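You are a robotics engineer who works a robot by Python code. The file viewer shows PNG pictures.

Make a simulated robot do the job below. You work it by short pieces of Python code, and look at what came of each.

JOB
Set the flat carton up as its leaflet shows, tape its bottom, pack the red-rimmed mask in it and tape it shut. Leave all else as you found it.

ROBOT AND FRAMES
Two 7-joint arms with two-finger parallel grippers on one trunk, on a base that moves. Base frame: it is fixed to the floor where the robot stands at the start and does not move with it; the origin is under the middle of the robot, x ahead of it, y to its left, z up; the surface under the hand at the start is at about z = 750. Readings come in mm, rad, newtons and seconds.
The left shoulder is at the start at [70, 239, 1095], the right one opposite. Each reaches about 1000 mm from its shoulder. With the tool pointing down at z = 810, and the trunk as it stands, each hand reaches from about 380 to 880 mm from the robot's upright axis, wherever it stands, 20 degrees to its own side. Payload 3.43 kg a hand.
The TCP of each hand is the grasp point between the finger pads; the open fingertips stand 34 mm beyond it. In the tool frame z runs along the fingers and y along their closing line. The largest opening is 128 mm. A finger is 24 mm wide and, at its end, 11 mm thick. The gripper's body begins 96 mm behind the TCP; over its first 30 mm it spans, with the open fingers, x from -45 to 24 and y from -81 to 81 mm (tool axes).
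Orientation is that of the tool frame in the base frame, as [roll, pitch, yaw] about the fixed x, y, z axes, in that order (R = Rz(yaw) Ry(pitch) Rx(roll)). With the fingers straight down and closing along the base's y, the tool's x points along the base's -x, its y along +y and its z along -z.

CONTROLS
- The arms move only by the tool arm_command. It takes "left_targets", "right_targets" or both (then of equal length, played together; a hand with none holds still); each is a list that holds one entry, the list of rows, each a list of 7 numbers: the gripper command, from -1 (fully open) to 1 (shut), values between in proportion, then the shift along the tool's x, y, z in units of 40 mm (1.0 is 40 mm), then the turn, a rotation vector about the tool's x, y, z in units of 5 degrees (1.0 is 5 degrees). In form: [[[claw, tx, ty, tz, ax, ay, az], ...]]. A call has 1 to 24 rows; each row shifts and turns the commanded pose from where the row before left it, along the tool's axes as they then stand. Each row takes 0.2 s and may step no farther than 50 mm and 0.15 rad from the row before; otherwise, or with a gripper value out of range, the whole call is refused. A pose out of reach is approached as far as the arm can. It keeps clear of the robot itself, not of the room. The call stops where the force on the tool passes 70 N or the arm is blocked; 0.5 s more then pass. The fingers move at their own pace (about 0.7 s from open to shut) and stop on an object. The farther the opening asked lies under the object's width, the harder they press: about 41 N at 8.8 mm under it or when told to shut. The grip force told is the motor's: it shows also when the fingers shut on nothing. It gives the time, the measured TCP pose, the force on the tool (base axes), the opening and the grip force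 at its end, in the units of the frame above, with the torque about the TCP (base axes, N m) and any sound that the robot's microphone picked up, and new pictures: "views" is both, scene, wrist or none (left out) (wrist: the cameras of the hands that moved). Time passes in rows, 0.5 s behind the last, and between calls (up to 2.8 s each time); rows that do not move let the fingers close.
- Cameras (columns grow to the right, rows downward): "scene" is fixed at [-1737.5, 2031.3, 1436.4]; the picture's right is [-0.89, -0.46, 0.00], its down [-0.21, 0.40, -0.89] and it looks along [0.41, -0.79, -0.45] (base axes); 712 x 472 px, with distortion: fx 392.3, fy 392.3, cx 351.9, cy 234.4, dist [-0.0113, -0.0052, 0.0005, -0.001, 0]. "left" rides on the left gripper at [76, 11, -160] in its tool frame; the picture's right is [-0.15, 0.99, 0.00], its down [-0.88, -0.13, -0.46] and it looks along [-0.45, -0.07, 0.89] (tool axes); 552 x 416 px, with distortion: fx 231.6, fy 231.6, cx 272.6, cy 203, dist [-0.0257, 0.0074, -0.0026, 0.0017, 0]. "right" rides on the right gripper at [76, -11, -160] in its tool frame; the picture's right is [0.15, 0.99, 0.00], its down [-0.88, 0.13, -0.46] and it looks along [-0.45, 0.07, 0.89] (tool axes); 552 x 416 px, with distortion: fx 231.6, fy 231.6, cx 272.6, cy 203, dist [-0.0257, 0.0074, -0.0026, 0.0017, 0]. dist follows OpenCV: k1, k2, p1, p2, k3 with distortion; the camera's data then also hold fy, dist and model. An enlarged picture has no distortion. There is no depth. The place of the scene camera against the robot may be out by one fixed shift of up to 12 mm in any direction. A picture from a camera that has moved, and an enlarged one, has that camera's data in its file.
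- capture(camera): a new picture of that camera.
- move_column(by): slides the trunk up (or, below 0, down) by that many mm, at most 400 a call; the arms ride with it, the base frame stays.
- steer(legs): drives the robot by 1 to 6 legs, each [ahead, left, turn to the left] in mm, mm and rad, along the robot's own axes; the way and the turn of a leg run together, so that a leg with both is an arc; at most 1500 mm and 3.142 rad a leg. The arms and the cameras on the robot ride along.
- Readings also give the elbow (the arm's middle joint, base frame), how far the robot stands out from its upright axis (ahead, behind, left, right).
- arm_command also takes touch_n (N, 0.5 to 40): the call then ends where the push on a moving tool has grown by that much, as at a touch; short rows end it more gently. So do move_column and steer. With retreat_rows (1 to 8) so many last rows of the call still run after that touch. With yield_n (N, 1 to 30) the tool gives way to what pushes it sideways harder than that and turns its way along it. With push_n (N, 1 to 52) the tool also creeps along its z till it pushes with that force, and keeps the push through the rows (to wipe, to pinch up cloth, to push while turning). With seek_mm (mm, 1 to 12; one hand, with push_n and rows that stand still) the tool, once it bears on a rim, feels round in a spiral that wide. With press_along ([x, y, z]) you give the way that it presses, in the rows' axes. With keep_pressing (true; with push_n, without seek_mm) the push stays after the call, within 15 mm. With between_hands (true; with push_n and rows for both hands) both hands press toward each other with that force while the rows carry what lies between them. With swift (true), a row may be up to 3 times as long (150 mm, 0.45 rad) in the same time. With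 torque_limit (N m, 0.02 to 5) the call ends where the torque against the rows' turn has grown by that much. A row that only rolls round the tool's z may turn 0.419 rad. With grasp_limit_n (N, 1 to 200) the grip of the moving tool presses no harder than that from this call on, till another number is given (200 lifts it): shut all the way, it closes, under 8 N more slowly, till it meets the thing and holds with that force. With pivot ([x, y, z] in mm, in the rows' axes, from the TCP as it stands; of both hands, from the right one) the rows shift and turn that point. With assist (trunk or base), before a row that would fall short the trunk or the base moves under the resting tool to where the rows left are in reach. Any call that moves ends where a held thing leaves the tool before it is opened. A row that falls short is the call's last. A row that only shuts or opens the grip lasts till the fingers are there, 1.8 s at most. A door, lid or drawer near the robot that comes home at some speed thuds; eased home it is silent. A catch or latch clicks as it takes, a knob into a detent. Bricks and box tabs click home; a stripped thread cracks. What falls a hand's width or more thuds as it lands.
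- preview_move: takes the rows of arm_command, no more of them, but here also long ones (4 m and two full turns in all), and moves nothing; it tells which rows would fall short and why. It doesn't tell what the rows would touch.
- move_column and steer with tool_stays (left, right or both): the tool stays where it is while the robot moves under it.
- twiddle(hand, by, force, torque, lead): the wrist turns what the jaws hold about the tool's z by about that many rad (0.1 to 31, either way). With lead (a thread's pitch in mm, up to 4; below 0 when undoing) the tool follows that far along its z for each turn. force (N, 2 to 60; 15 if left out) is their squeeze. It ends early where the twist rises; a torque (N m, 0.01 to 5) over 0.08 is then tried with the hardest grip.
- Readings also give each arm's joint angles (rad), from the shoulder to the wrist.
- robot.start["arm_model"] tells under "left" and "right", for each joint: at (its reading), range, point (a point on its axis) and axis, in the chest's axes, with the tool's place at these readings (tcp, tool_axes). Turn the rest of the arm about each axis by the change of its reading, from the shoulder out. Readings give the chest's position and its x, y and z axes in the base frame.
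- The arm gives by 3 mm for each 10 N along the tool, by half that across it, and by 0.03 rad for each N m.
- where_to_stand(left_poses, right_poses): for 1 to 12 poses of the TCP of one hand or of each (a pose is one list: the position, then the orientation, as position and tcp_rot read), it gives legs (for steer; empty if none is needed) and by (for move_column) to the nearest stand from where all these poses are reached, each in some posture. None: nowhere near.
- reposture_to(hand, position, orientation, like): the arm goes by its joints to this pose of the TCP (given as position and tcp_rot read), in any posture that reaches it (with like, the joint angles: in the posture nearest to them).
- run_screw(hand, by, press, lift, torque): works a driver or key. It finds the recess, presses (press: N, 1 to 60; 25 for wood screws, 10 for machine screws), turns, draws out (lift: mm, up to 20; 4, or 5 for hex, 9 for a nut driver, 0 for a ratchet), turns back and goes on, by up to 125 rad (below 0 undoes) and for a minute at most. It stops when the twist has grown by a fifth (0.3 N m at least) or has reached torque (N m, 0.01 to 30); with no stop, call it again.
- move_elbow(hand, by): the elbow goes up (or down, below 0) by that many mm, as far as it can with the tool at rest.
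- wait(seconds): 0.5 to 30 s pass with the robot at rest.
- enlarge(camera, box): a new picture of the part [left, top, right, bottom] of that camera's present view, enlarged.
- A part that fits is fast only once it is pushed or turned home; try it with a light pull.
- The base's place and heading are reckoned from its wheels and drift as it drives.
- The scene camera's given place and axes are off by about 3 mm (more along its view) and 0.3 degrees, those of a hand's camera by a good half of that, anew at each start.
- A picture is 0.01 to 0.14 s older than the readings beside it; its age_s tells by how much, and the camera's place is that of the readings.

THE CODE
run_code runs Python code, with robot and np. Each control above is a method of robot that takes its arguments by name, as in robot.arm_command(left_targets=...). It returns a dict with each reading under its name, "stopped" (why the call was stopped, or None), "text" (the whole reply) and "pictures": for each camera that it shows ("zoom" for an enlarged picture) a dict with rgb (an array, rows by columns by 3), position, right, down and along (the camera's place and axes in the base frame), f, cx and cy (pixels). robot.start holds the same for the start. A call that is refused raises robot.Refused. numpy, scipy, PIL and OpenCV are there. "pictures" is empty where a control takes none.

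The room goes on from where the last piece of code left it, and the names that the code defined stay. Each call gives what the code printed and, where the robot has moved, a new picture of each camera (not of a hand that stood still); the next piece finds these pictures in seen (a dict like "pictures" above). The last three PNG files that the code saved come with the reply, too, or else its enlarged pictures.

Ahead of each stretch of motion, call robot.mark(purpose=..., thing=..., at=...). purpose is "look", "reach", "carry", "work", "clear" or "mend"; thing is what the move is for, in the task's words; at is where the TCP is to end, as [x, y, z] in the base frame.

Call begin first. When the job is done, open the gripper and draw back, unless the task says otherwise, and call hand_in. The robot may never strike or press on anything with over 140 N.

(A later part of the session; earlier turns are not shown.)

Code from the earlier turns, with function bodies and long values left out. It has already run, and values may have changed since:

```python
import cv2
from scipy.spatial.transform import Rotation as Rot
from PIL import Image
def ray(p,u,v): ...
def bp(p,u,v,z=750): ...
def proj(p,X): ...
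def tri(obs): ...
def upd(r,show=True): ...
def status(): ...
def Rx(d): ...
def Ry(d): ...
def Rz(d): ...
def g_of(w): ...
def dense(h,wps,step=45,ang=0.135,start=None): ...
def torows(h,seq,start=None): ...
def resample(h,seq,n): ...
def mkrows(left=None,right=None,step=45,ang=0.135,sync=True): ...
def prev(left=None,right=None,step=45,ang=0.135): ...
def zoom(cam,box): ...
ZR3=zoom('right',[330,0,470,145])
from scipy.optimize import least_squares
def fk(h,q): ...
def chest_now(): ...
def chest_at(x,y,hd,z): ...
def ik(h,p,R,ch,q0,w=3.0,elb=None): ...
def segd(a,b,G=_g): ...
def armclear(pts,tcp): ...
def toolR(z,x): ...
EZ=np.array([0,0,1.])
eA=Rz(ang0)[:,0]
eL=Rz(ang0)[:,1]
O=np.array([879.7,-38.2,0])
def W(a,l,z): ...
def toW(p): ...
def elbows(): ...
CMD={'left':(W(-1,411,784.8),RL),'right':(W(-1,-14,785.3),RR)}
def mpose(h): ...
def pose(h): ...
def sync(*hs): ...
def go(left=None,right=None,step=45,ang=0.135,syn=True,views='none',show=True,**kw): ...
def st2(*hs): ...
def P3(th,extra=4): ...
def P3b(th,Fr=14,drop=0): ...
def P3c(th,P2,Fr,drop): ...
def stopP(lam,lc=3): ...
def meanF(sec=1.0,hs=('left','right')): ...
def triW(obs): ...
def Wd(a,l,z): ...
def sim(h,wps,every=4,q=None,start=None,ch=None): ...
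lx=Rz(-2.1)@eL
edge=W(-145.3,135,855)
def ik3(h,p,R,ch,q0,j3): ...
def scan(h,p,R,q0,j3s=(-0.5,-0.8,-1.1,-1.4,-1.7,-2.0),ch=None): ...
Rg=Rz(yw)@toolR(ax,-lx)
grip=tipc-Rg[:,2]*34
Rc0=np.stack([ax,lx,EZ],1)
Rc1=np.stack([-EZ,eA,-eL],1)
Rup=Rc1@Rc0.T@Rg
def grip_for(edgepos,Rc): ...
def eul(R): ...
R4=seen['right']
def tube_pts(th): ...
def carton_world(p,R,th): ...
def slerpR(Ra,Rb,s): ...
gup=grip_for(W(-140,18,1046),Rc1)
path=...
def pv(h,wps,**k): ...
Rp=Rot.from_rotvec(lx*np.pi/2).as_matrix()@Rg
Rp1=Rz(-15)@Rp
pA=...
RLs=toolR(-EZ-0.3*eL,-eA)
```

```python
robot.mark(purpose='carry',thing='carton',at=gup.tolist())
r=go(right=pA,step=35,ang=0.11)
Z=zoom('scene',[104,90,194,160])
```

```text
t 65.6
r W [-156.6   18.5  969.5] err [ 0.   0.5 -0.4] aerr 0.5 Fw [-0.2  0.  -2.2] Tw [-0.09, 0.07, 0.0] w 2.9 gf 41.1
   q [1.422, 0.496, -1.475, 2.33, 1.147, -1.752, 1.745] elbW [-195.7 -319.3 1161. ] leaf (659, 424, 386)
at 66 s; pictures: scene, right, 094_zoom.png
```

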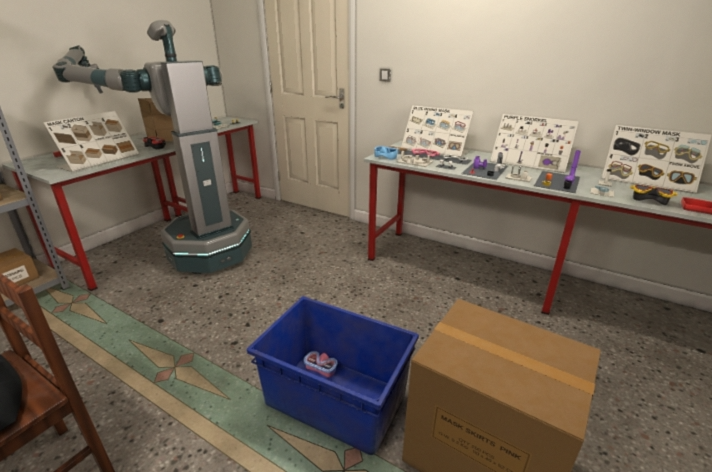

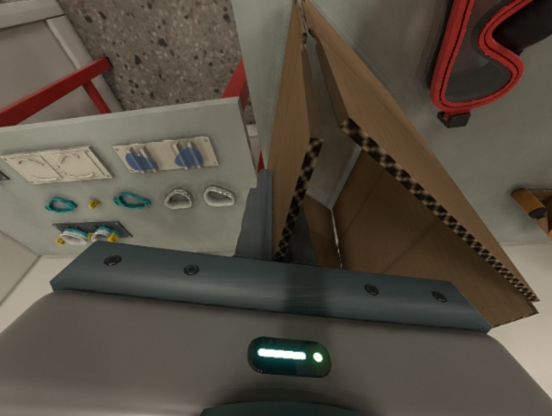

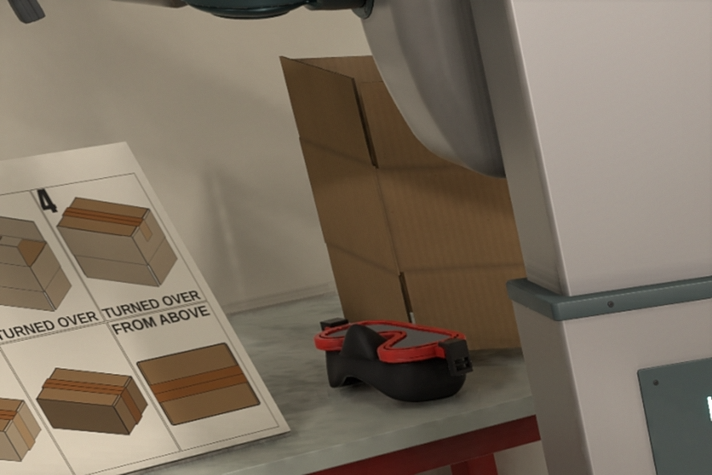

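```python
R5=seen['right']
for n,uv,z in [('long near',(316,139),1046),('long',(282,255),1046),('short a',(345,124),1042),('short b',(537,299),1042),('leftlong a',(536,305),1046),('leftlong b',(490,328),1046),('bot near',(298,2),760),('bot far',(338,248),760),('crease far',(332,208),845)]:
    print(n,toW(bp(R5,*uv,z)))
ZL9=zoom('left',[0,0,330,250])
print(toW(R5['position']))
```

```text
long near [-254.7   18.6 1046. ]
long [-201.2   19.8 1046. ]
short a [-257.6   25.3 1042. ]
short b [-180.2  161.3 1042. ]
leftlong a [-181.4  156.3 1046. ]
leftlong b [-141.9  166.3 1046. ]
bot near [-252.6   20.8  760. ]
bot far [206.1 231.  760. ]
crease far [-25.6 125.4 845. ]
[-282.7    6.8 1095.1]
at 66 s; pictures: 096_zoom.png
```

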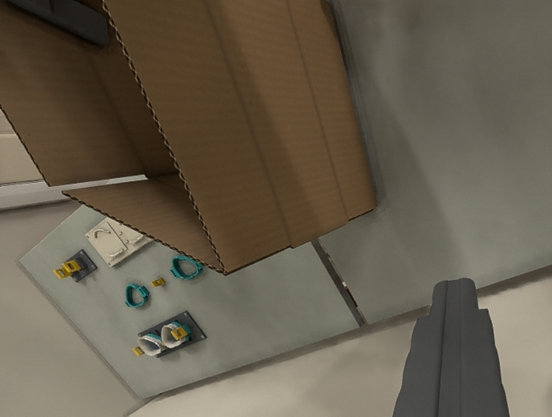

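```python
for n,uv,z in [('left long far',(224,273),1046),('left long mid',(104,0),1046),('far short L',(219,270),1042),('far short R',(62,192),1042),('right long far',(48,186),1046),('right long',(0,105),1046),('bot far-left',(374,210),760)]:
    print(n,toW(bp(ZL9,*uv,z)))
print(toW(ZL9['position']))
```

```text
left long far [  60.6  172.1 1046. ]
left long mid [-117.   172.7 1046. ]
far short L [  58.9  163.2 1042. ]
far short R [ -18.6   24.6 1042. ]
right long far [ -24.7   18.7 1046. ]
right long [ -84.9   19.3 1046. ]
bot far-left [ 63.1 161.9 760. ]
[  -8.3  457.7 1278.9]
at 66 s; pictures: none, as the robot has not moved
```

```python
def tcp_of(tip,R): return np.array(tip)-R[:,2]*34
Rs=toolR(Wd(-0.2,-0.6,-1),-eA)
def far(th,r=142,off=16,z=905):
    t=np.radians(th); return W(-20+r*np.cos(t)+off*np.sin(t),18+r*np.sin(t)-off*np.cos(t),z)
app=[(tcp_of(W(100,230,980),Rs),Rs),(tcp_of(W(90,142,905),Rs),Rs)]
push=[(tcp_of(W(70,142,905),Rs),Rs,None,2)]+[(tcp_of(far(t),Rs),Rs) for t in range(68,131,5)]+[(tcp_of(far(130),Rs),Rs,None,2)]
print([toW(far(t)) for t in (68,90,130)])
sim('left',app+push,every=5)
if pv('left',app+push):
    robot.mark(purpose='reach',thing='carton',at=app[-1][0].tolist())
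    r=go(left=app)
    if not r['bad']:
        robot.mark(purpose='work',thing='carton',at=push[-1][0].tolist())
        r=go(left=push);st2('right')
```

```text
[array([ 48. , 143.7, 905. ]), array([ -4., 160., 905.]), array([-99. , 137.1, 905. ])]
0 [  77.1  369.4 1105.7] [1.64, 0.69, -1.37, 1.19, 1.84, -1.66, 0.57] 0.0 0.0 elbW [-213.7  584.7 1247.7] wr [  85.2  448.4 1328. ] (225, 241, 321)
5 [102.4 217.9 983.7] [1.43, 0.41, -1.34, 0.94, 1.92, -1.51, 0.48] 0.0 0.0 elbW [-164.1  480.  1169. ] wr [ 142.4  337.6 1183.2] (161, 175, 375)
10 [ 53.8 160.9 933.7] [1.35, 0.44, -1.38, 1.19, 1.87, -1.36, 0.66] 0.0 0.0 elbW [-172.8  488.9 1134.9] wr [  93.7  280.6 1133.2] (131, 143, 352)
15 [ -5.7 177.9 933.7] [1.32, 0.57, -1.38, 1.48, 1.84, -1.3, 0.8] 0.0 0.0 elbW [-198.   543.4 1130.3] wr [  34.2  297.6 1133.2] (126, 134, 293)
20 [-66.8 168.1 933.7] [1.3, 0.64, -1.4, 1.72, 1.79, -1.23, 0.97] 0.0 0.0 elbW [-213.9  569.5 1127.3] wr [ -26.8  287.9 1133.2] (122, 128, 249)
24 [-93.3 154.3 933.7] [1.3, 0.65, -1.41, 1.81, 1.75, -1.2, 1.05] 0.0 0.0 elbW [-215.2  570.9 1125.7] wr [ -53.3  274.  1133.2] (120, 126, 238)
every row is in reach
t 68.6
l W [ 97.6 159.  933.6] err [ 1.8 -0.2 -0.1] aerr 0.3 Fw [-0.2  1.5  0.1] Tw [-0.01, 0.03, 0.03] w 0.0 gf 28.5
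   q [1.379, 0.34, -1.361, 0.969, 1.874, -1.415, 0.546] elbW [-160.9  450.7 1140.6] leaf (137, 149, 391)
t 72.4
l W [-91.9 153.9 933.2] err [ 1.4 -0.4 -0.5] aerr 0.6 Fw [0.8 0.1 0. ] Tw [0.02, -0.06, 0.09] w 0.0 gf 28.2
   q [1.297, 0.646, -1.41, 1.827, 1.73, -1.196, 1.075] elbW [-216.5  572.3 1125.3] leaf (122, 127, 238)
t 72.4
r W [-156.7   17.3  969.8] err [-0.1 -0.7 -0.1] aerr 0.3 Fw [-2.8 -0.9 -2.2] Tw [-0.05, 0.09, 0.3] w 2.9 gf 40.8
   q [1.414, 0.497, -1.48, 2.332, 1.134, -1.747, 1.747] elbW [-196.  -315.6 1160.3] leaf (661, 425, 387)
at 72 s; pictures: scene, left
```

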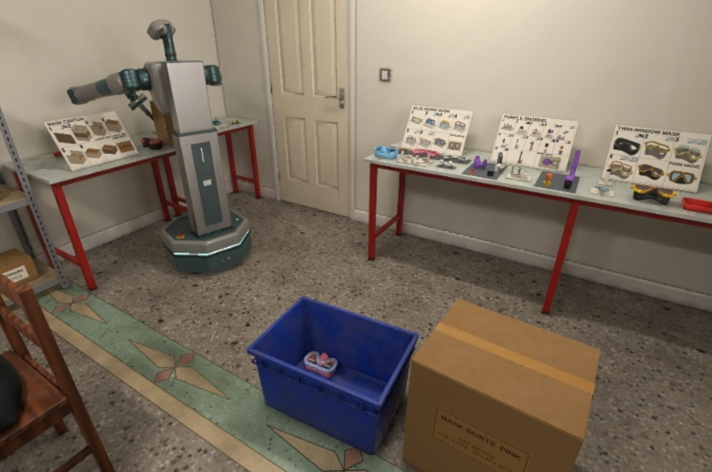

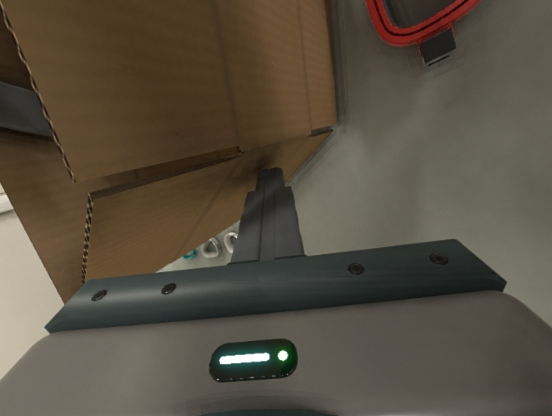

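```python
L4=seen['left']
print([toW(bp(L4,*uv,z)) for uv,z in[((90,194),1042),((84,280),1042),((8,0),1046),((75,180),1046)]])
robot.mark(purpose='work',thing='carton',at=tcp_of(far(80),Rs).tolist())
r=go(left=[(tcp_of(far(t),Rs),Rs) for t in (123,115,107,99,91,83,76)]+[(None,None,None,1)])
```

```text
[array([-128.2,  147.3, 1042. ]), array([ -72. ,   83.5, 1042. ]), array([-183.5,  156.4, 1046. ]), array([-134.5,  151.8, 1046. ])]
t 74.4
l W [ 36.2 168.8 933.7] err [ 0.6 -0.4 -0. ] aerr 0.1 Fw [-0.4 -0.8 -0.4] Tw [0.02, -0.02, -0.03] w 0.0 gf 28.5
   q [1.333, 0.489, -1.368, 1.307, 1.845, -1.339, 0.719] elbW [-183.7  511.3 1132.4] leaf (130, 140, 332)
at 74 s; pictures: scene, left
```

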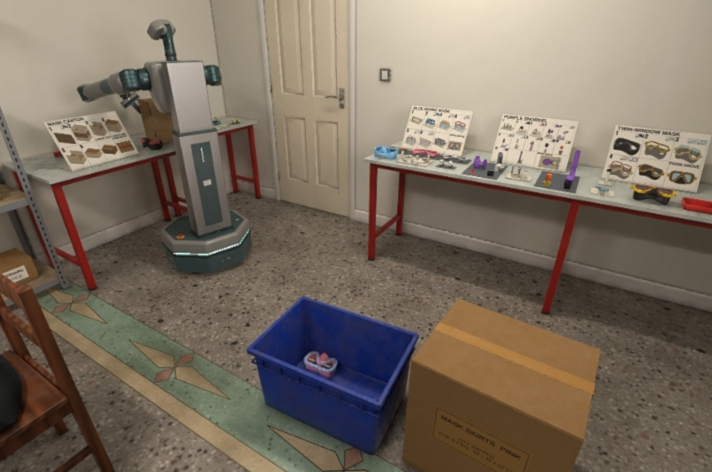

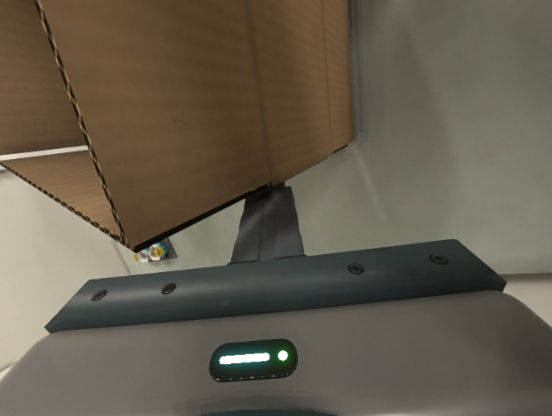

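```python
L5=seen['left']
print([toW(bp(L5,*uv,z)) for uv,z in[((133,248),1042),((0,163),1042),((43,0),1046),((131,246),1046)]])
R6=robot.capture(camera='right')['pictures']['right']
Image.fromarray(R6['rgb']).save('r6.png')
r=meanF(1.0)
```

```text
[array([  18.9,  183.2, 1042. ]), array([ -18.7,   21.5, 1042. ]), array([ -47.3,  193. , 1046. ]), array([  14.4,  192.9, 1046. ])]
left meanF [0.01, 0.54, -0.3] T [-0.011, 0.028, -0.01]
right meanF [-0.77, -0.5, -0.9] T [-0.097, 0.06, 0.03]
at 75 s; pictures: scene, r6.png
```

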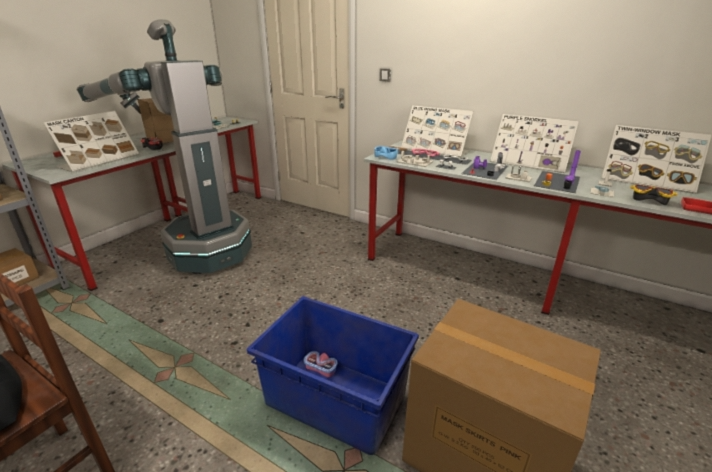

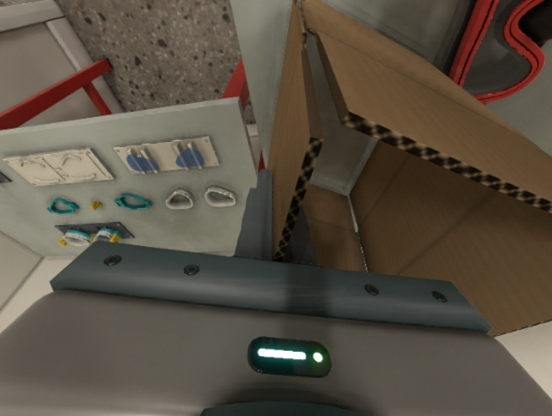

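```python
Rs2=toolR(Wd(-0.2,-1.0,-1),-eA)
ths=[85,95,105,115,123,130,136,142,147,150,152.5]
push=[(tcp_of(far(t,off=15.5),slerpR(Rs,Rs2,min(1,(t-76)/60))),slerpR(Rs,Rs2,min(1,(t-76)/60))) for t in ths]+[(None,None,None,2)]
sim('left',push,every=4)
if pv('left',push):
    robot.mark(purpose='work',thing='carton',at=push[-2][0].tolist())
    r=go(left=push);st2('right')
```

```text
0 [ 13.4 176.4 933.1] [1.3, 0.55, -1.35, 1.4, 1.86, -1.3, 0.73] 0.0 0.0 elbW [-196.1  532.9 1125.5] wr [  52.4  303.5 1128.1] (122, 129, 307)
4 [-79.4 168.  930. ] [1.18, 0.72, -1.32, 1.77, 1.84, -1.1, 0.85] 0.0 0.0 elbW [-245.1  596.6 1097.5] wr [ -44.8  324.2 1103.5] (90, 91, 215)
8 [-125.9  132.1  928.8] [1.14, 0.72, -1.33, 1.93, 1.75, -0.99, 0.98] 0.0 0.0 elbW [-250.2  596.6 1084.6] wr [ -92.8  297.4 1094. ] (76, 77, 188)
12 [-134.   121.1  928.8] [1.14, 0.71, -1.34, 1.95, 1.72, -0.97, 1.02] 0.0 0.0 elbW [-246.8  591.4 1083.1] wr [-100.9  286.4 1094. ] (76, 77, 189)
every row is in reach
t 78.2
l W [-126.3  135.1  921.8] err [ 7.7 14.  -7. ] aerr 2.7 Fw [ 13.8  34.6 -12.8] Tw [0.97, -0.53, -0.14] w 0.0 gf 27.5
   q [1.166, 0.723, -1.363, 1.965, 1.682, -0.983, 1.056] elbW [-246.1  600.9 1087.4] leaf (83, 85, 185)
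t 78.2
r W [-160.3    7.9  973.4] err [ -3.7 -10.1   3.5] aerr 3.1 Fw [-14.8 -34.1  11.5] Tw [-1.08, 0.75, 0.74] w 6.1 gf 41.4
   q [1.433, 0.503, -1.477, 2.33, 1.185, -1.777, 1.726] elbW [-197.8 -317.6 1165.6] leaf (661, 428, 394)
at 78 s; pictures: scene, right, left
```

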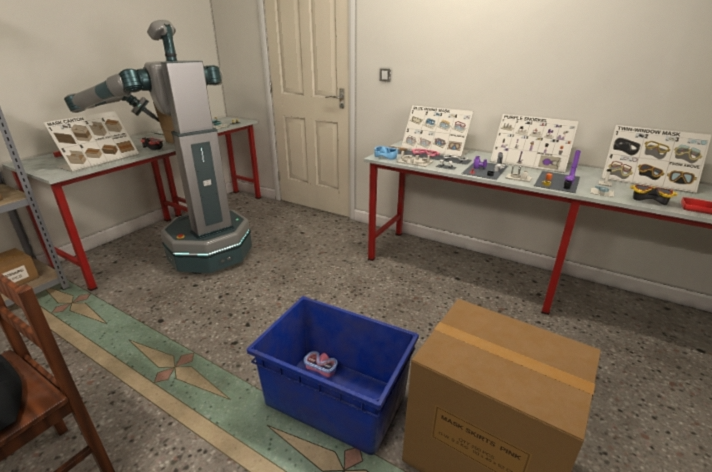

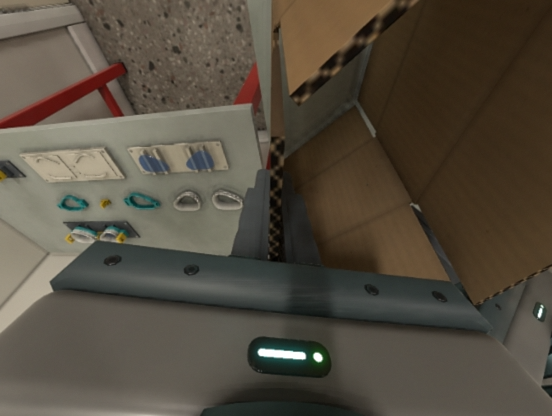

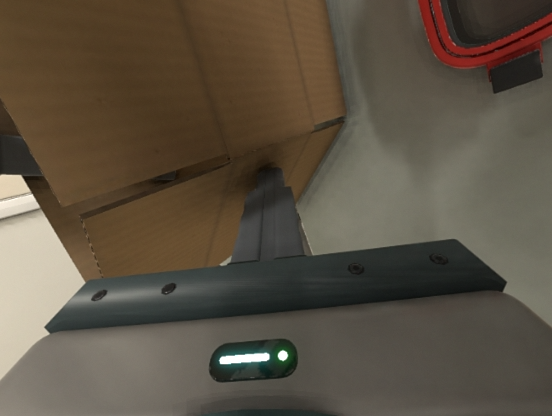

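```python
L6=seen['left'];R7=seen['right']
print([toW(bp(L6,*uv,z)) for uv,z in[((82,217),1042),((102,275),1042),((3,103),1046),((63,207),1046)]])
print([toW(bp(R7,*uv,z)) for uv,z in[((296,99),1042),((410,5),1042),((279,139),1046),((274,258),1046),((478,306),1046),((550,272),1046)]])
ths=[146,138,130,120,110,100,90,80,72]
back=[(tcp_of(far(t,off=15.5),slerpR(Rs,Rs2,np.clip((t-86)/60,0,1))),slerpR(Rs,Rs2,np.clip((t-86)/60,0,1))) for t in ths]
robot.mark(purpose='work',thing='carton',at=back[-1][0].tolist())
r=go(left=back+[(None,None,None,2)]);st2('right')
R8=robot.capture(camera='right')['pictures']['right']
```

```text
[array([-208.2,  366.4, 1042. ]), array([-310. ,  537.9, 1042. ]), array([-265.3, -278.9, 1046. ]), array([-1173.3,  6208.3,  1046. ])]
[array([-261.7,    3.1, 1042. ]), array([-282.9,   20.4, 1042. ]), array([-252.1,    0.7, 1046. ]), array([-193.1,    8.7, 1046. ]), array([-177.3,  120.8, 1046. ]), array([-215.2,  120.4, 1046. ])]
t 80.6
l W [ 43.9 163.2 933.9] err [-0.4 -2.3  0.2] aerr 0.4 Fw [-0.4 -0.4  0. ] Tw [-0.01, -0.0, 0.0] w 0.0 gf 28.4
   q [1.339, 0.468, -1.37, 1.271, 1.845, -1.339, 0.703] elbW [-178.4  502.3 1136.1] leaf (132, 143, 341)
t 80.6
r W [-156.5   17.5  970.2] err [ 0.1 -0.5  0.3] aerr 0.3 Fw [ 1.  -0.7 -1.5] Tw [-0.11, 0.0, 0.01] w 2.5 gf 41.3
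   q [1.414, 0.496, -1.48, 2.332, 1.133, -1.752, 1.758] elbW [-196.2 -311.9 1165.1] leaf (661, 424, 387)
at 81 s; pictures: scene, right, left
```

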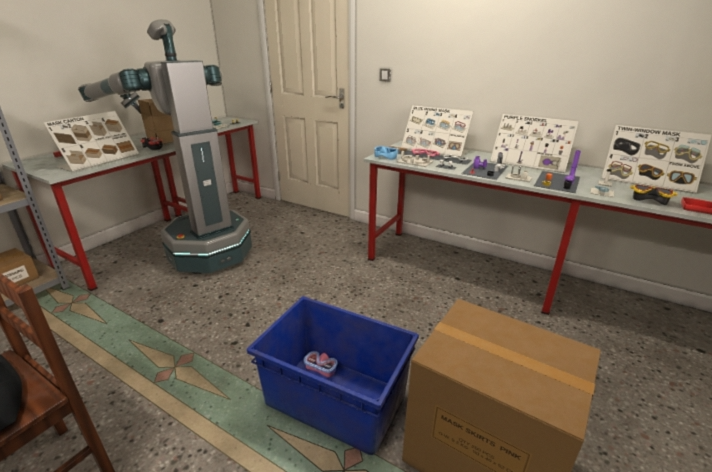

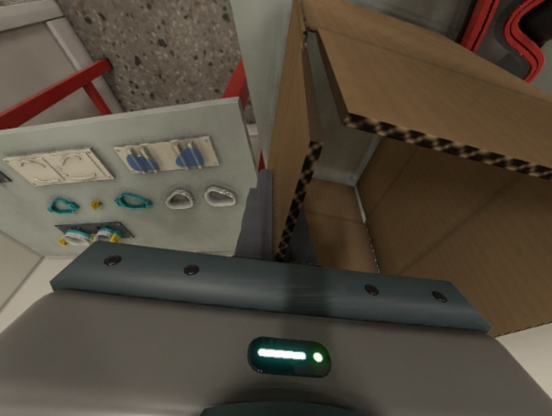

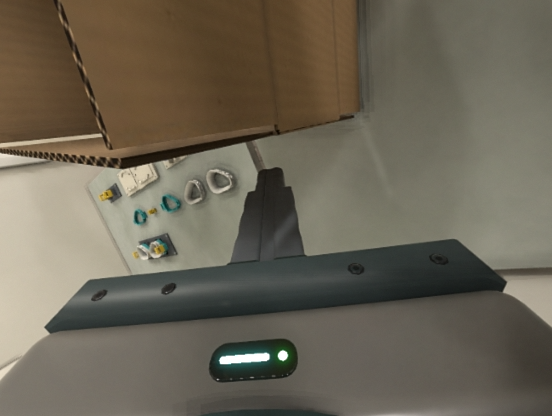

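```python
L7=seen['left'];R8=seen['right']
a=[toW(bp(L7,*uv,z)) for uv,z in[((121,163),1042),((0,152),1042),((66,0),1046),((110,147),1046)]];print(a)
d=a[0]-a[1];print('far',np.degrees(np.arctan2(d[1],d[0])))
a=[toW(bp(R8,*uv,z)) for uv,z in[((348,121),1042),((550,168),1042),((316,144),1046),((282,256),1046)]];print(a)
d=a[1]-a[0];print('near',np.degrees(np.arctan2(d[1],d[0])));d=a[3]-a[2];print('long',np.degrees(np.arctan2(d[1],d[0])))
a=[toW(bp(R6,*uv,z)) for uv,z in[((347,121),1042),((550,206),1042)]];d=a[1]-a[0];print('near before',np.degrees(np.arctan2(d[1],d[0])))
print(toW(bp(L7,358,110,760)),toW(bp(R8,300,1,760)))
Z=zoom('scene',[124,90,184,150])
```

```text
[array([  -2.4,  190. , 1042. ]), array([ -16.7,   35.3, 1042. ]), array([ -35.6,  198.6, 1046. ]), array([  -6.8,  196.2, 1046. ])]
far 84.71751684749306
[array([-259.5,   26. , 1042. ]), array([-255.4,   84.3, 1042. ]), array([-254.5,   19.2, 1046. ]), array([-201.4,   19.7, 1046. ])]
near 85.97449799492684
long 0.5780845850934891
near before 77.04390476915984
[-12.5 188.3 760. ] [-253.8   24.1  760. ]
at 81 s; pictures: 112_zoom.png
```

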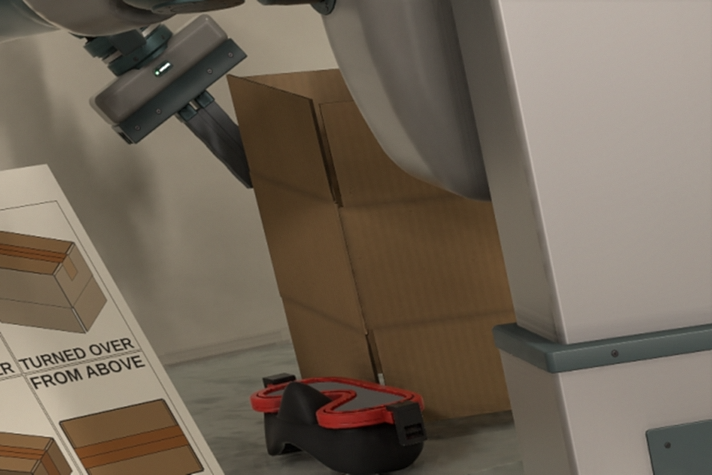

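```python
robot.mark(purpose='carry',thing='carton',at=(gup-12*EZ).tolist())
r=go(right=[(gup-22*EZ,Rup)],step=1.5,touch_n=2.5)
```

```text
t 83.1
r W [-156.7   17.3  958.4] err [0. 0. 0.] aerr 0.0 Fw [ 0.5 -0.6  0.1] Tw [-0.0, -0.14, 0.02] w 2.5 gf 40.8
   q [1.393, 0.501, -1.496, 2.335, 1.096, -1.744, 1.756] elbW [-199.8 -319.  1155.3] leaf (661, 421, 387)
stopped in row 10 (right hand): the force on the tool changed by as much as was asked; the commanded pose now lies on the row's line, as far along as the tool got
at 83 s; pictures: scene, right
```

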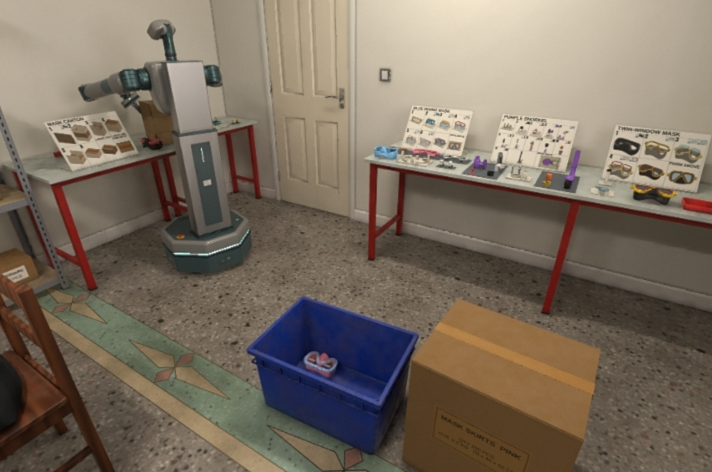

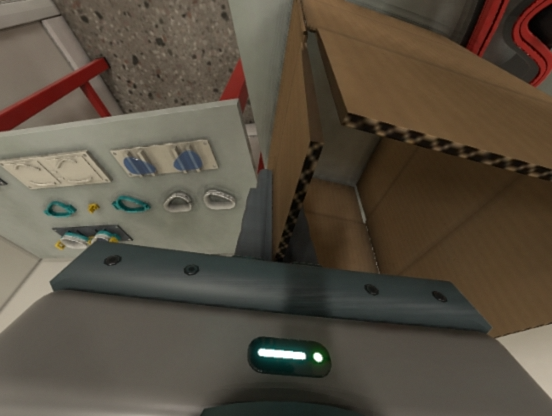

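```python
Rfar=toolR(Wd(-0.2,0,-1),eL)
p=CMD['right'][0]
Rnear=toolR(Wd(0.15,0,-1),-eA)
Rr=[(p,Rup,g_of(26),2),(p-Rup[:,2]*130,Rup,g_of(26)),(W(-235,70,1095),Rnear,1.0)]
L=[(W(60,150,1020),slerpR(Rs,Rfar,0.3)),(W(45,112,1075),Rfar)]
sim('right',Rr,every=9);sim('left',L,every=20)
if pv('right',Rr) and pv('left',L):
    robot.mark(purpose='clear',thing='carton',at=Rr[-1][0].tolist())
    r=go(right=Rr,left=L,step=35)
    Z=zoom('scene',[124,90,184,150])
```

```text
0 [-156.7   17.3  958.4] [1.39, 0.5, -1.5, 2.32, 1.09, -1.74, 1.74] 0.0 0.0 elbW [-197.2 -317.4 1150.9] wr [-237.9   17.  1180. ] (660, 417, 386)
6 [-235.   70. 1095.] [1.63, 0.31, -1.27, 2.28, 1.68, -1.83, 1.96] 0.0 0.0 elbW [-165.3 -242.7 1253. ] wr [-270.    69.9 1328.4] (644, 456, 340)
0 [ 48.3 161.6 955.3] [1.37, 0.43, -1.37, 1.19, 1.87, -1.42, 0.57] 0.0 0.0 elbW [-169.5  484.6 1148.8] wr [  95.3  274.3 1157.2] (144, 155, 355)
12 [  45.  112. 1075.] [1.65, 0.12, -1.45, 0.99, 1.72, -1.84, -0.64] 0.0 0.0 elbW [-141.2  352.6 1256.8] wr [  91.3  112.  1306.4] (237, 260, 403)
every row is in reach
every row is in reach
t 86.5
l W [  44.   108.7 1074.3] err [-1.  -3.3 -0.7] aerr 0.5 Fw [-0.6  0.8 -0.5] Tw [0.0, 0.02, 0.01] w 0.0 gf 28.0
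   q [1.637, 0.12, -1.426, 1.026, 1.703, -1.843, -0.6] elbW [-141.8  357.  1253.6] leaf (237, 259, 405)
r W [-232.8   71.4 1097. ] err [2.2 1.4 2. ] aerr 0.4 Fw [ 0.5 -0.3  0.3] Tw [-0.01, -0.26, -0.15] w 2.4 gf 41.2
   q [1.731, 0.328, -1.375, 2.297, 1.703, -1.717, 1.958] elbW [-174.1 -248.6 1294.7] leaf (654, 459, 339)
at 86 s; pictures: scene, right, left, 118_zoom.png
```

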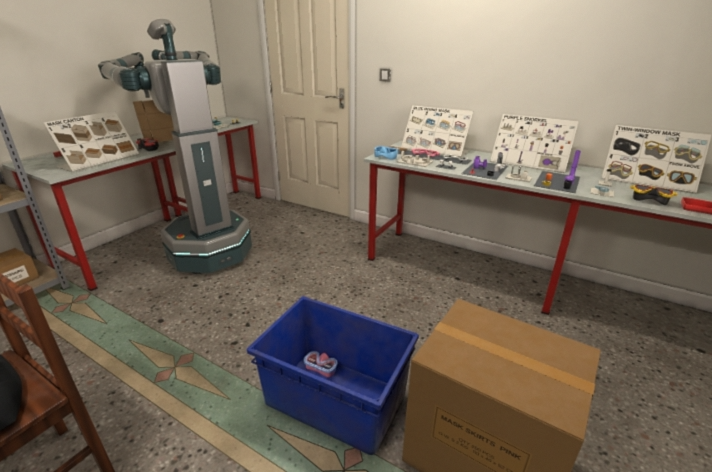

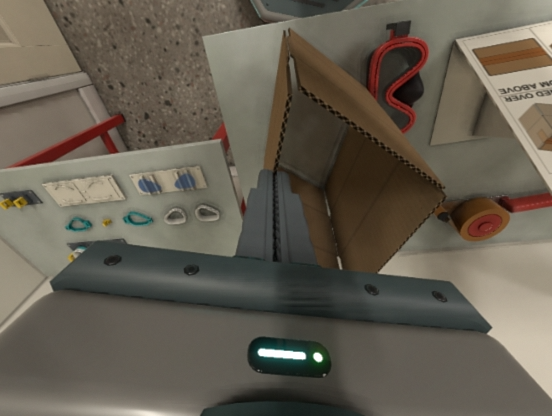

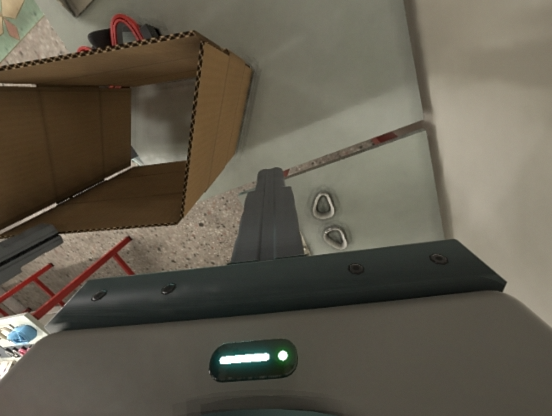

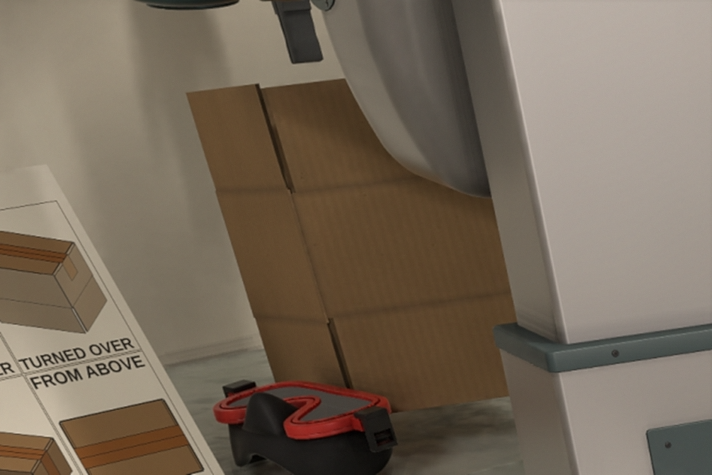

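```python
L8=seen['left'];R9=seen['right'];ZS9=Z
print('left-near top',triW([(R9,445,192),(ZS9,262,85)]))
print('far-left top',triW([(L8,196,32),(ZS9,186,93)]))
print('far-left bottom',toW(bp(L8,252,68,750)),'near-right bottom',toW(bp(R9,287,30,750)))
print('far-left crease',triW([(L8,222,48),(ZS9,216,192)]))
for z in (1035,1050,1065,1080): print(z,[toW(bp(L8,*uv,z)) for uv in[(196,32),(182,220),(0,68)]],[toW(bp(R9,*uv,z)) for uv in[(289,92),(302,88),(445,190)]])
ZL=zoom('left',[0,0,300,280]);ZR=zoom('right',[230,20,460,290])
```

```text
left-near top (array([-237.7,  231.4, 1056.1]), [0.4, 0.4])
far-left top (array([  -9. ,  232.9, 1025.2]), [1.0, 1.0])
far-left bottom [-42. 220. 750.] near-right bottom [-343.8   67.6  750. ]
far-left crease (array([-21.8, 231.6, 940.7]), [0.6, 0.6])
1035 [array([  -4.7,  229.8, 1035. ]), array([ -74.1,   68.5, 1035. ]), array([-208.4,  238.1, 1035. ])] [array([-296.9,   71.3, 1035. ]), array([-301.4,   81.2, 1035. ]), array([-229. ,  250.1, 1035. ])]
1050 [array([   2.2,  226.5, 1050. ]), array([ -61.8,   77.7, 1050. ]), array([-185.8,  234.2, 1050. ])] [array([-299.5,   70.3, 1050. ]), array([-303.7,   79.5, 1050. ]), array([-236.5,  236.3, 1050. ])]
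1065 [array([   9.1,  223.2, 1065. ]), array([ -49.6,   86.9, 1065. ]), array([-163.1,  230.3, 1065. ])] [array([-302.1,   69.4, 1065. ]), array([-305.9,   77.9, 1065. ]), array([-243.9,  222.4, 1065. ])]
1080 [array([  16. ,  219.9, 1080. ]), array([ -37.3,   96. , 1080. ]), array([-140.5,  226.4, 1080. ])] [array([-304.6,   68.5, 1080. ]), array([-308.2,   76.2, 1080. ]), array([-251.4,  208.6, 1080. ])]
at 86 s; pictures: 120_zoom.png, 121_zoom.png
```

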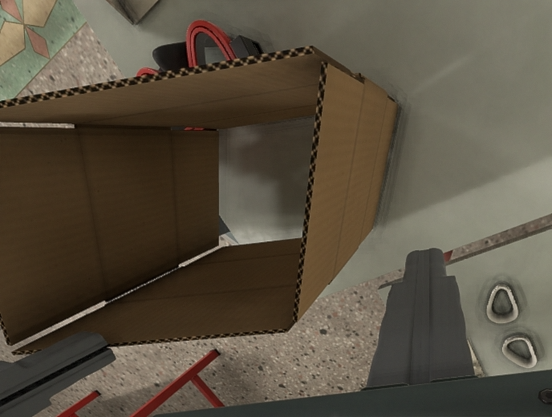

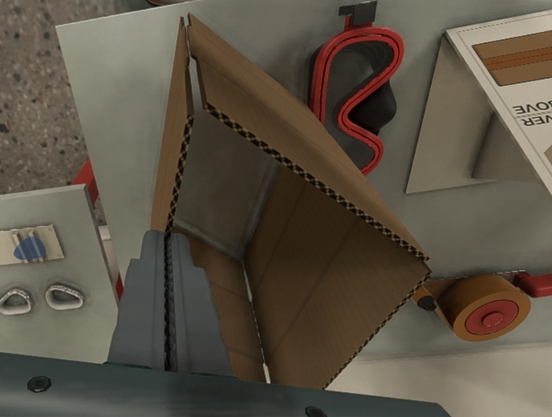

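```python
# carton model in the work frame: x along the seam, y to the left, z up; origin in the middle of the walls
DIM=dict(L=238.,W=166.,Hl=115.,Hs=107.,F=84.,g=3.5)
FL=['uR','uL','uN','uF','dR','dL','dN','dF']
def cpts(th,fl,D):
    c,s=np.cos(np.radians(th)),np.sin(np.radians(th));ex=np.array([1.,0,0]);ey=np.array([c,s,0]);ez=np.array([0,0,1.])
    L,Wd_=D['L'],D['W'];g=D['g'];P={}
    for name,mid,al,half,H,nin,ends in [('R',-ey*Wd_/2,ex,L/2,D['Hl'],np.array([0,1.,0]),'NF'),('L',ey*Wd_/2,ex,L/2,D['Hl'],np.array([0,-1.,0]),'NF'),('N',-ex*L/2,ey,Wd_/2,D['Hs'],np.array([s,-c,0]),'RL'),('F',ex*L/2,ey,Wd_/2,D['Hs'],np.array([-s,c,0]),'RL')]:
        for ud,sg in(('u',1),('d',-1)):
            f=np.radians(fl.get(ud+name,0))
            for e,se in zip(ends,(-1,1)):
                P['w'+ud+name+e]=mid+al*half*se+ez*sg*H/2
                h=mid+al*(half-g)*se+ez*sg*H/2
                P['h'+ud+name+e]=h
                P['t'+ud+name+e]=h+D['F']*(np.cos(f)*ez*sg+np.sin(f)*nin)
    return P
RW=np.stack([eA,eL,EZ],1)
def cworld(s,D=None):
    P=cpts(s['th'],s['fl'],D or DIM);R=RW@Rot.from_euler('xyz',s['rpy'],degrees=True).as_matrix();o=W(*s['c'])
    return {k:o+R@v for k,v in P.items()}
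def cfit(obs,s0,freef=(),dims=False,flat=False,wf=0.05,extra=None,fixth=False):
    def unpack(x):
        s=dict(c=x[0:3],rpy=x[3:6],th=x[6],fl=dict(s0['fl']))
        for i,f in enumerate(freef): s['fl'][f]=x[7+i]
        D=dict(DIM)
        if dims:
            for i,k in enumerate(('L','W','Hl','F')): D[k]=x[7+len(freef)+i]
            D['Hs']=D['Hl']-8
        return s,D
    def res(x):
        s,D=unpack(x);P=cworld(s,D);e=[]
        for cam,k,u,v in obs:
            o,r=ray(cam,u,v);d=P[k]-o;e+=list((d-r*(d@r))*(0.4 if np.linalg.norm(d)>2000 else 1))
        e+=[wf*(s['fl'][f]-s0['fl'].get(f,0)) for f in freef]
        if dims: e+=[0.3*(D[k]-DIM[k]) for k in('L','W','Hl','F')]
        if flat: e+=[flat*s['rpy'][0],flat*s['rpy'][1],flat*(s['c'][2]-s0['c'][2])/2]
        if fixth: e+=[5*(s['th']-s0['th'])]
        if extra: e+=extra(s,P)
        return e
    x0=[*s0['c'],*s0['rpy'],s0['th']]+[s0['fl'].get(f,0) for f in freef]+([DIM[k] for k in('L','W','Hl','F')] if dims else [])
    r=least_squares(res,x0,loss='soft_l1',f_scale=2);s,D=unpack(r.x)
    print('c',s['c'],'rpy',s['rpy'],'th %.1f'%s['th'],{k:round(float(v),1) for k,v in s['fl'].items()},{k:round(float(v),1) for k,v in D.items()} if dims else '')
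    print('res',[(o[1],round(float(np.linalg.norm(r.fun[3*i:3*i+3])),1)) for i,o in enumerate(obs)])
    return s,D
def cdraw(cam,s,name,D=None,scale=1):
    P=cworld(s,D);im=cv2.resize(np.ascontiguousarray(cam['rgb']),None,fx=scale,fy=scale,interpolation=cv2.INTER_CUBIC)
    def ln(a,b,col):
        X=np.linspace(P[a],P[b],8)
        if ((X-cam['position'])@cam['along']).min()<15: return
        uv=np.clip((proj(cam,X)+0.5)*scale-0.5,-3000,3000);cv2.polylines(im,[np.round(uv).astype(np.int32)],False,col,1,cv2.LINE_AA)
    for n,ends in(('R','NF'),('L','NF'),('N','RL'),('F','RL')):
        a,b=ends
        for ud in'ud':
            ln('w'+ud+n+a,'w'+ud+n+b,(0,255,0));ln('h'+ud+n+a,'t'+ud+n+a,(0,255,255));ln('h'+ud+n+b,'t'+ud+n+b,(0,255,255));ln('t'+ud+n+a,'t'+ud+n+b,(0,255,255))
        ln('wu'+n+a,'wd'+n+a,(0,255,0));ln('wu'+n+b,'wd'+n+b,(0,255,0))
    Image.fromarray(im).save(name)
obs=[(ZL,'tuLF',315,48),(ZL,'tuFL',325,64),(ZL,'tuFR',297,322),(ZL,'tuRF',290,330),(ZL,'tuRN',12,354),(ZL,'tuNR',5,343),(ZL,'wuLF',362,77),(ZL,'tdLF',398,100),
(ZR,'tuRN',190,116),(ZR,'tuNR',208,109),(ZR,'tuNL',428,259),(ZR,'tuLN',431,268),(ZR,'tdRN',184,17),(ZR,'tdNR',191,14),
(ZS9,'tuLF',186,93),(ZS9,'tuLN',258,84),(ZS9,'wuLN',291,191),(ZS9,'wdLN',329,320),(ZS9,'wuLF',216,192),(ZS9,'wdLF',256,319)]
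s0=dict(c=[-170,150,910],rpy=[0,7,0],th=80,fl={})
s,D=cfit(obs,s0,freef=('uR','dL','uL'),dims=True)
cdraw(ZL,s,'a.png',D);cdraw(ZR,s,'b.png',D);cdraw(ZS9,s,'c.png',D)
P=cworld(s,D);print({k:toW(P[k]) for k in('tuRN','tuRF','tdRN','tdRF','tdLN','tdLF')})
print('mask ends',bp(R9,398,25,795),bp(ZR3,355,50,795))
```

```text
c [-174.4  147.6  908.6] rpy [-1.9  7.7 -0.5] th 67.1 {'uR': -2.1, 'dL': -1.9, 'uL': -0.6} {'L': 240.5, 'W': 170.4, 'Hl': 113.7, 'Hs': 105.7, 'F': 89.0, 'g': 3.5}
res [('tuLF', 0.9), ('tuFL', 1.8), ('tuFR', 2.0), ('tuRF', 0.4), ('tuRN', 2.7), ('tuNR', 5.7), ('wuLF', 1.3), ('tdLF', 1.6), ('tuRN', 2.8), ('tuNR', 1.5), ('tuNL', 1.2), ('tuLN', 2.4), ('tdRN', 1.2), ('tdNR', 2.5), ('tuLF', 2.5), ('tuLN', 2.0), ('wuLN', 1.7), ('wdLN', 2.1), ('wuLF', 1.8), ('wdLF', 1.6)]
{'tuRN': array([-303.8,   71.9, 1075.7]), 'tuRF': array([ -72.4,   69.8, 1044.5]), 'tdRN': array([-342.9,   65.9,  786.7]), 'tdRF': array([-111.5,   63.8,  755.4]), 'tdLN': array([-276.4,  225.2,  772.6]), 'tdLF': array([-45. , 223. , 741.4])}
mask ends [611.6 311.1 795. ] [614.1 262.9 795. ]
at 86 s; pictures: a.png, b.png, c.png
```

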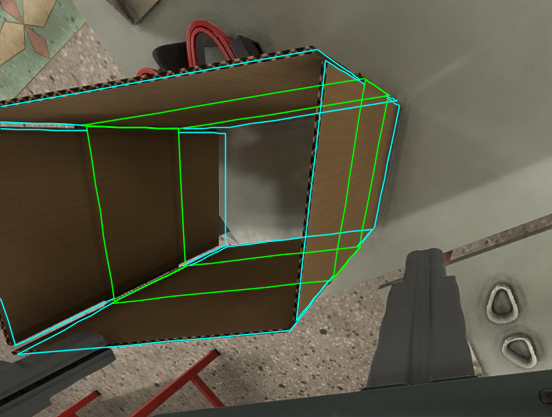

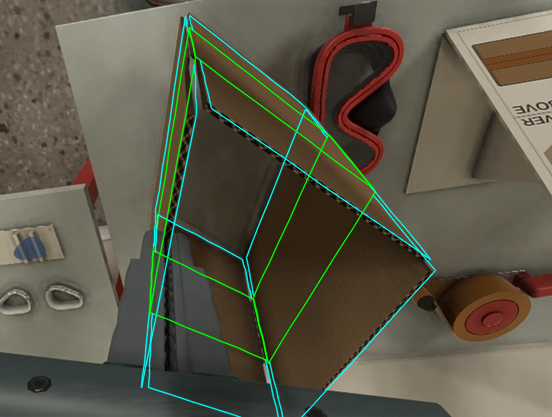

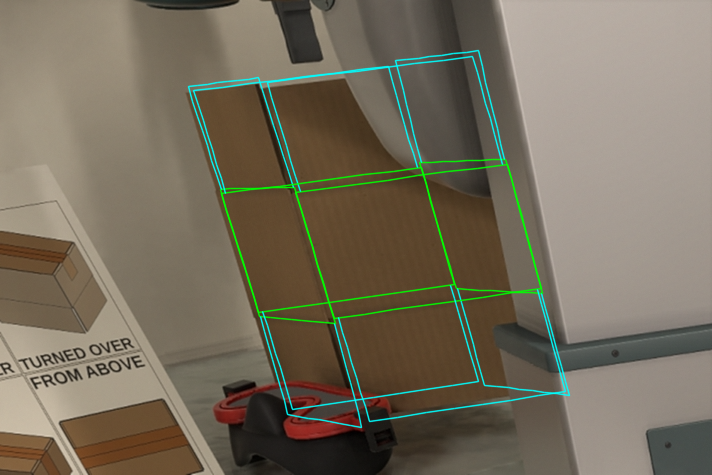

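```python
p,R=CMD['right'];tip=p+R[:,2]*34
R2=Rot.from_rotvec(eL*np.radians(-7.7)).as_matrix()@R
print(toW(O+R[:,2]),toW(O+R2[:,2])*100)
tip2=tip+Wd(48,-51,-29)
robot.mark(purpose='mend',thing='carton',at=tcp_of(tip2,R2).tolist())
r=go(right=[(tcp_of(tip+Wd(30,-35,-12),R2),R2,None,4),(tcp_of(tip2,R2),R2,None,4),(None,None,None,1)])
```

```text
[ 0.1 -0.  -1. ] [ 28.  -0. -96.]
t 89.1
r W [-191.6   19.2 1066.2] err [-0.1  0.2  1.2] aerr 0.3 Fw [-0.5 -0.2 -0.2] Tw [0.01, -0.14, -0.07] w 2.4 gf 41.6
   q [1.676, 0.48, -1.436, 2.363, 1.494, -1.716, 1.843] elbW [-190.7 -309.5 1268.7] leaf (667, 475, 387)
at 89 s; pictures: scene, right
```

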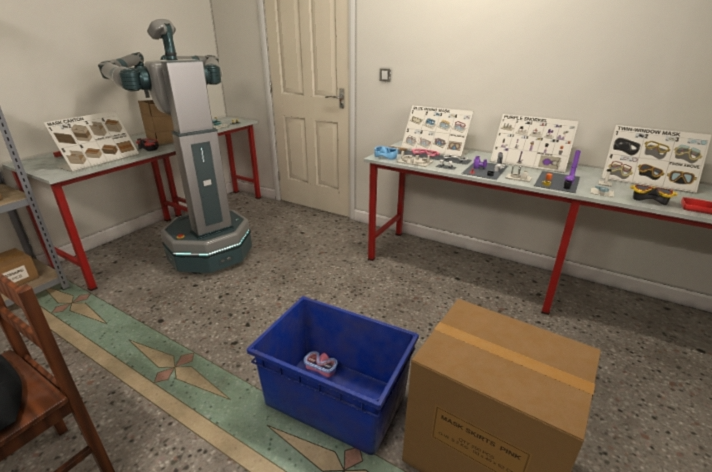

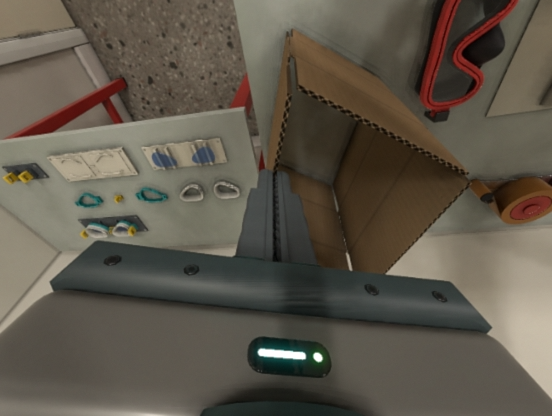

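```python
ZL=zoom('left',[0,0,330,290]);ZR=zoom('right',[230,10,500,290]);ZS=zoom('scene',[124,90,184,150])
```

```text
at 89 s; pictures: 124_zoom.png, 125_zoom.png, 126_zoom.png
```

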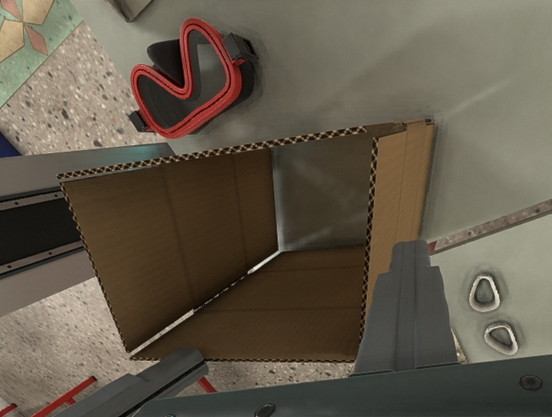

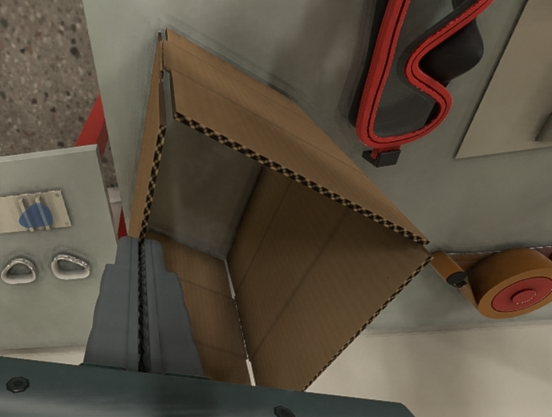

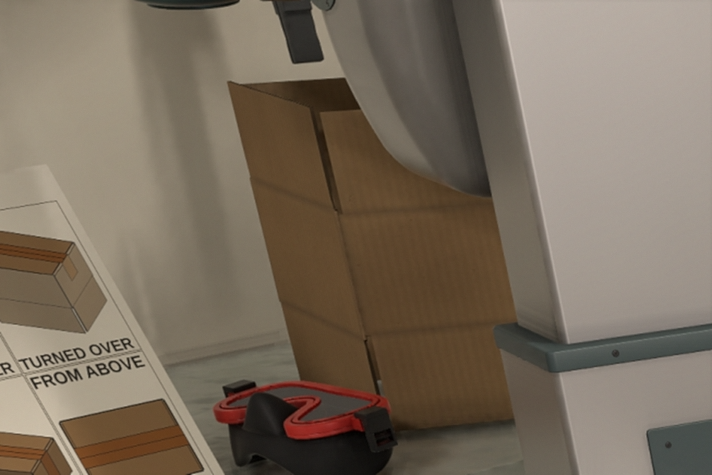

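```python
obs=[(ZL,'tuLF',365,129),(ZL,'tuFL',376,138),(ZL,'tuLN',58,177),(ZL,'tuNL',62,184),(ZL,'tuRN',132,358),(ZL,'tuNR',128,352),(ZL,'tdLF',431,120),(ZL,'tdRN',282,251),(ZL,'wuRN',193,313),(ZL,'wdRN',249,272),
(ZR,'tuRN',163,126),(ZR,'tuNR',175,115),(ZR,'tuNL',429,244),(ZR,'tuLN',431,255),(ZR,'tdRN',160,36),(ZR,'tdNR',167,30),(ZR,'wuLF',249,358),(ZR,'wdLF',235,298),(ZR,'tdLF',227,259),
(ZS,'tuLF',228,82),(ZS,'tuLN',311,106),(ZS,'tuNL',320,111),(ZS,'wuLN',340,212),(ZS,'wdLN',366,339),(ZS,'wuLF',251,178),(ZS,'wdLF',280,301)]
s0=dict(c=[-140,100,893],rpy=[0,0,0],th=80,fl={})
s,D=cfit(obs,s0,freef=('uR',),dims=True)
P=cworld(s,D);print({k:toW(P[k]) for k in('tuRN','tuRF','tuLN','tuLF','tdRN','tdRF','tdLN','tdLF')})
```

```text
c [-121.9  102.4  895.5] rpy [-0.3  0.7 -0.1] th 74.6 {'uR': -1.4} {'L': 240.8, 'W': 170.2, 'Hl': 109.2, 'Hs': 101.2, 'F': 86.0, 'g': 3.5}
res [('tuLF', 1.2), ('tuFL', 1.5), ('tuLN', 1.0), ('tuNL', 2.4), ('tuRN', 0.5), ('tuNR', 1.9), ('tdLF', 0.7), ('tdRN', 0.3), ('wuRN', 3.1), ('wdRN', 1.1), ('tuRN', 0.6), ('tuNR', 1.3), ('tuNL', 0.4), ('tuLN', 1.1), ('tdRN', 3.9), ('tdNR', 1.7), ('wuLF', 3.0), ('wdLF', 1.2), ('tdLF', 1.0), ('tuLF', 3.2), ('tuLN', 2.6), ('tuNL', 2.2), ('wuLN', 2.9), ('wdLN', 3.5), ('wuLF', 2.8), ('wdLF', 3.9)]
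{'tuRN': array([-259.9,   19.3, 1038.1]), 'tuRF': array([ -26.1,   18.8, 1035.3]), 'tuLN': array([-214.3,  185.3, 1036.8]), 'tuLF': array([  19.5,  184.8, 1034. ]), 'tdRN': array([-263.2,   20. ,  757. ]), 'tdRF': array([-29.4,  19.5, 754.3]), 'tdLN': array([-217.6,  184. ,  755.7]), 'tdLF': array([ 16.2, 183.5, 752.9])}
at 89 s; pictures: none, as the robot has not moved
```

```python
DIM.update(L=241.,W=170.,Hl=112.,Hs=104.,F=86.)
def farw(th,l=150,z=920): return tcp_of(W(-22.5+(l-19)/np.tan(np.radians(th))+13,l,z),Rfar)
L=[(farw(68,145,990),Rfar),(farw(71),Rfar)]
L2_=[(farw(t),Rfar) for t in (76,82,88,94,99,103)]+[(None,None,None,1)]+[(farw(t),Rfar) for t in (99,94,88,82)]
sim('left',L+L2_,every=8)
if pv('left',L+L2_):
    robot.mark(purpose='mend',thing='carton',at=L2_[-1][0].tolist())
    r=go(left=L+L2_,step=35);st2('right')
    ZR=zoom('right',[230,10,500,290])
```

```text
0 [  46.5  128.5 1049.2] [1.6, 0.16, -1.44, 1.03, 1.69, -1.82, -0.64] 0.0 0.0 elbW [-141.   369.4 1239.3] wr [  92.8  128.6 1280.6] (222, 241, 389)
8 [-23.6 150.  953.3] [1.45, 0.32, -1.48, 1.42, 1.63, -1.69, -0.44] 0.0 0.0 elbW [-153.   438.9 1177.1] wr [  22.7  150.1 1184.7] (168, 181, 330)
14 [ 15.6 150.  953.3] [1.46, 0.26, -1.48, 1.24, 1.62, -1.7, -0.56] 0.0 0.0 elbW [-147.9  415.3 1181.4] wr [  61.9  150.1 1184.7] (172, 184, 357)
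every row is in reach
t 92.9
l W [ 15.5 148.  951.4] err [-0.1 -2.  -1.9] aerr 0.5 Fw [ 0.   0.2 -0.2] Tw [-0.02, -0.02, 0.01] w 0.0 gf 28.0
   q [1.482, 0.265, -1.501, 1.267, 1.639, -1.686, -0.534] elbW [-150.1  418.  1185.6] leaf (175, 189, 358)
t 92.9
r W [-190.9   19.6 1066.7] err [0.6 0.6 1.7] aerr 0.6 Fw [ 0.3  0.2 -0.5] Tw [-0.03, 0.03, 0.01] w 2.4 gf 41.3
   q [1.681, 0.478, -1.431, 2.358, 1.506, -1.717, 1.838] elbW [-191.9 -308.6 1268. ] leaf (666, 475, 387)
at 93 s; pictures: scene, left, 129_zoom.png
```

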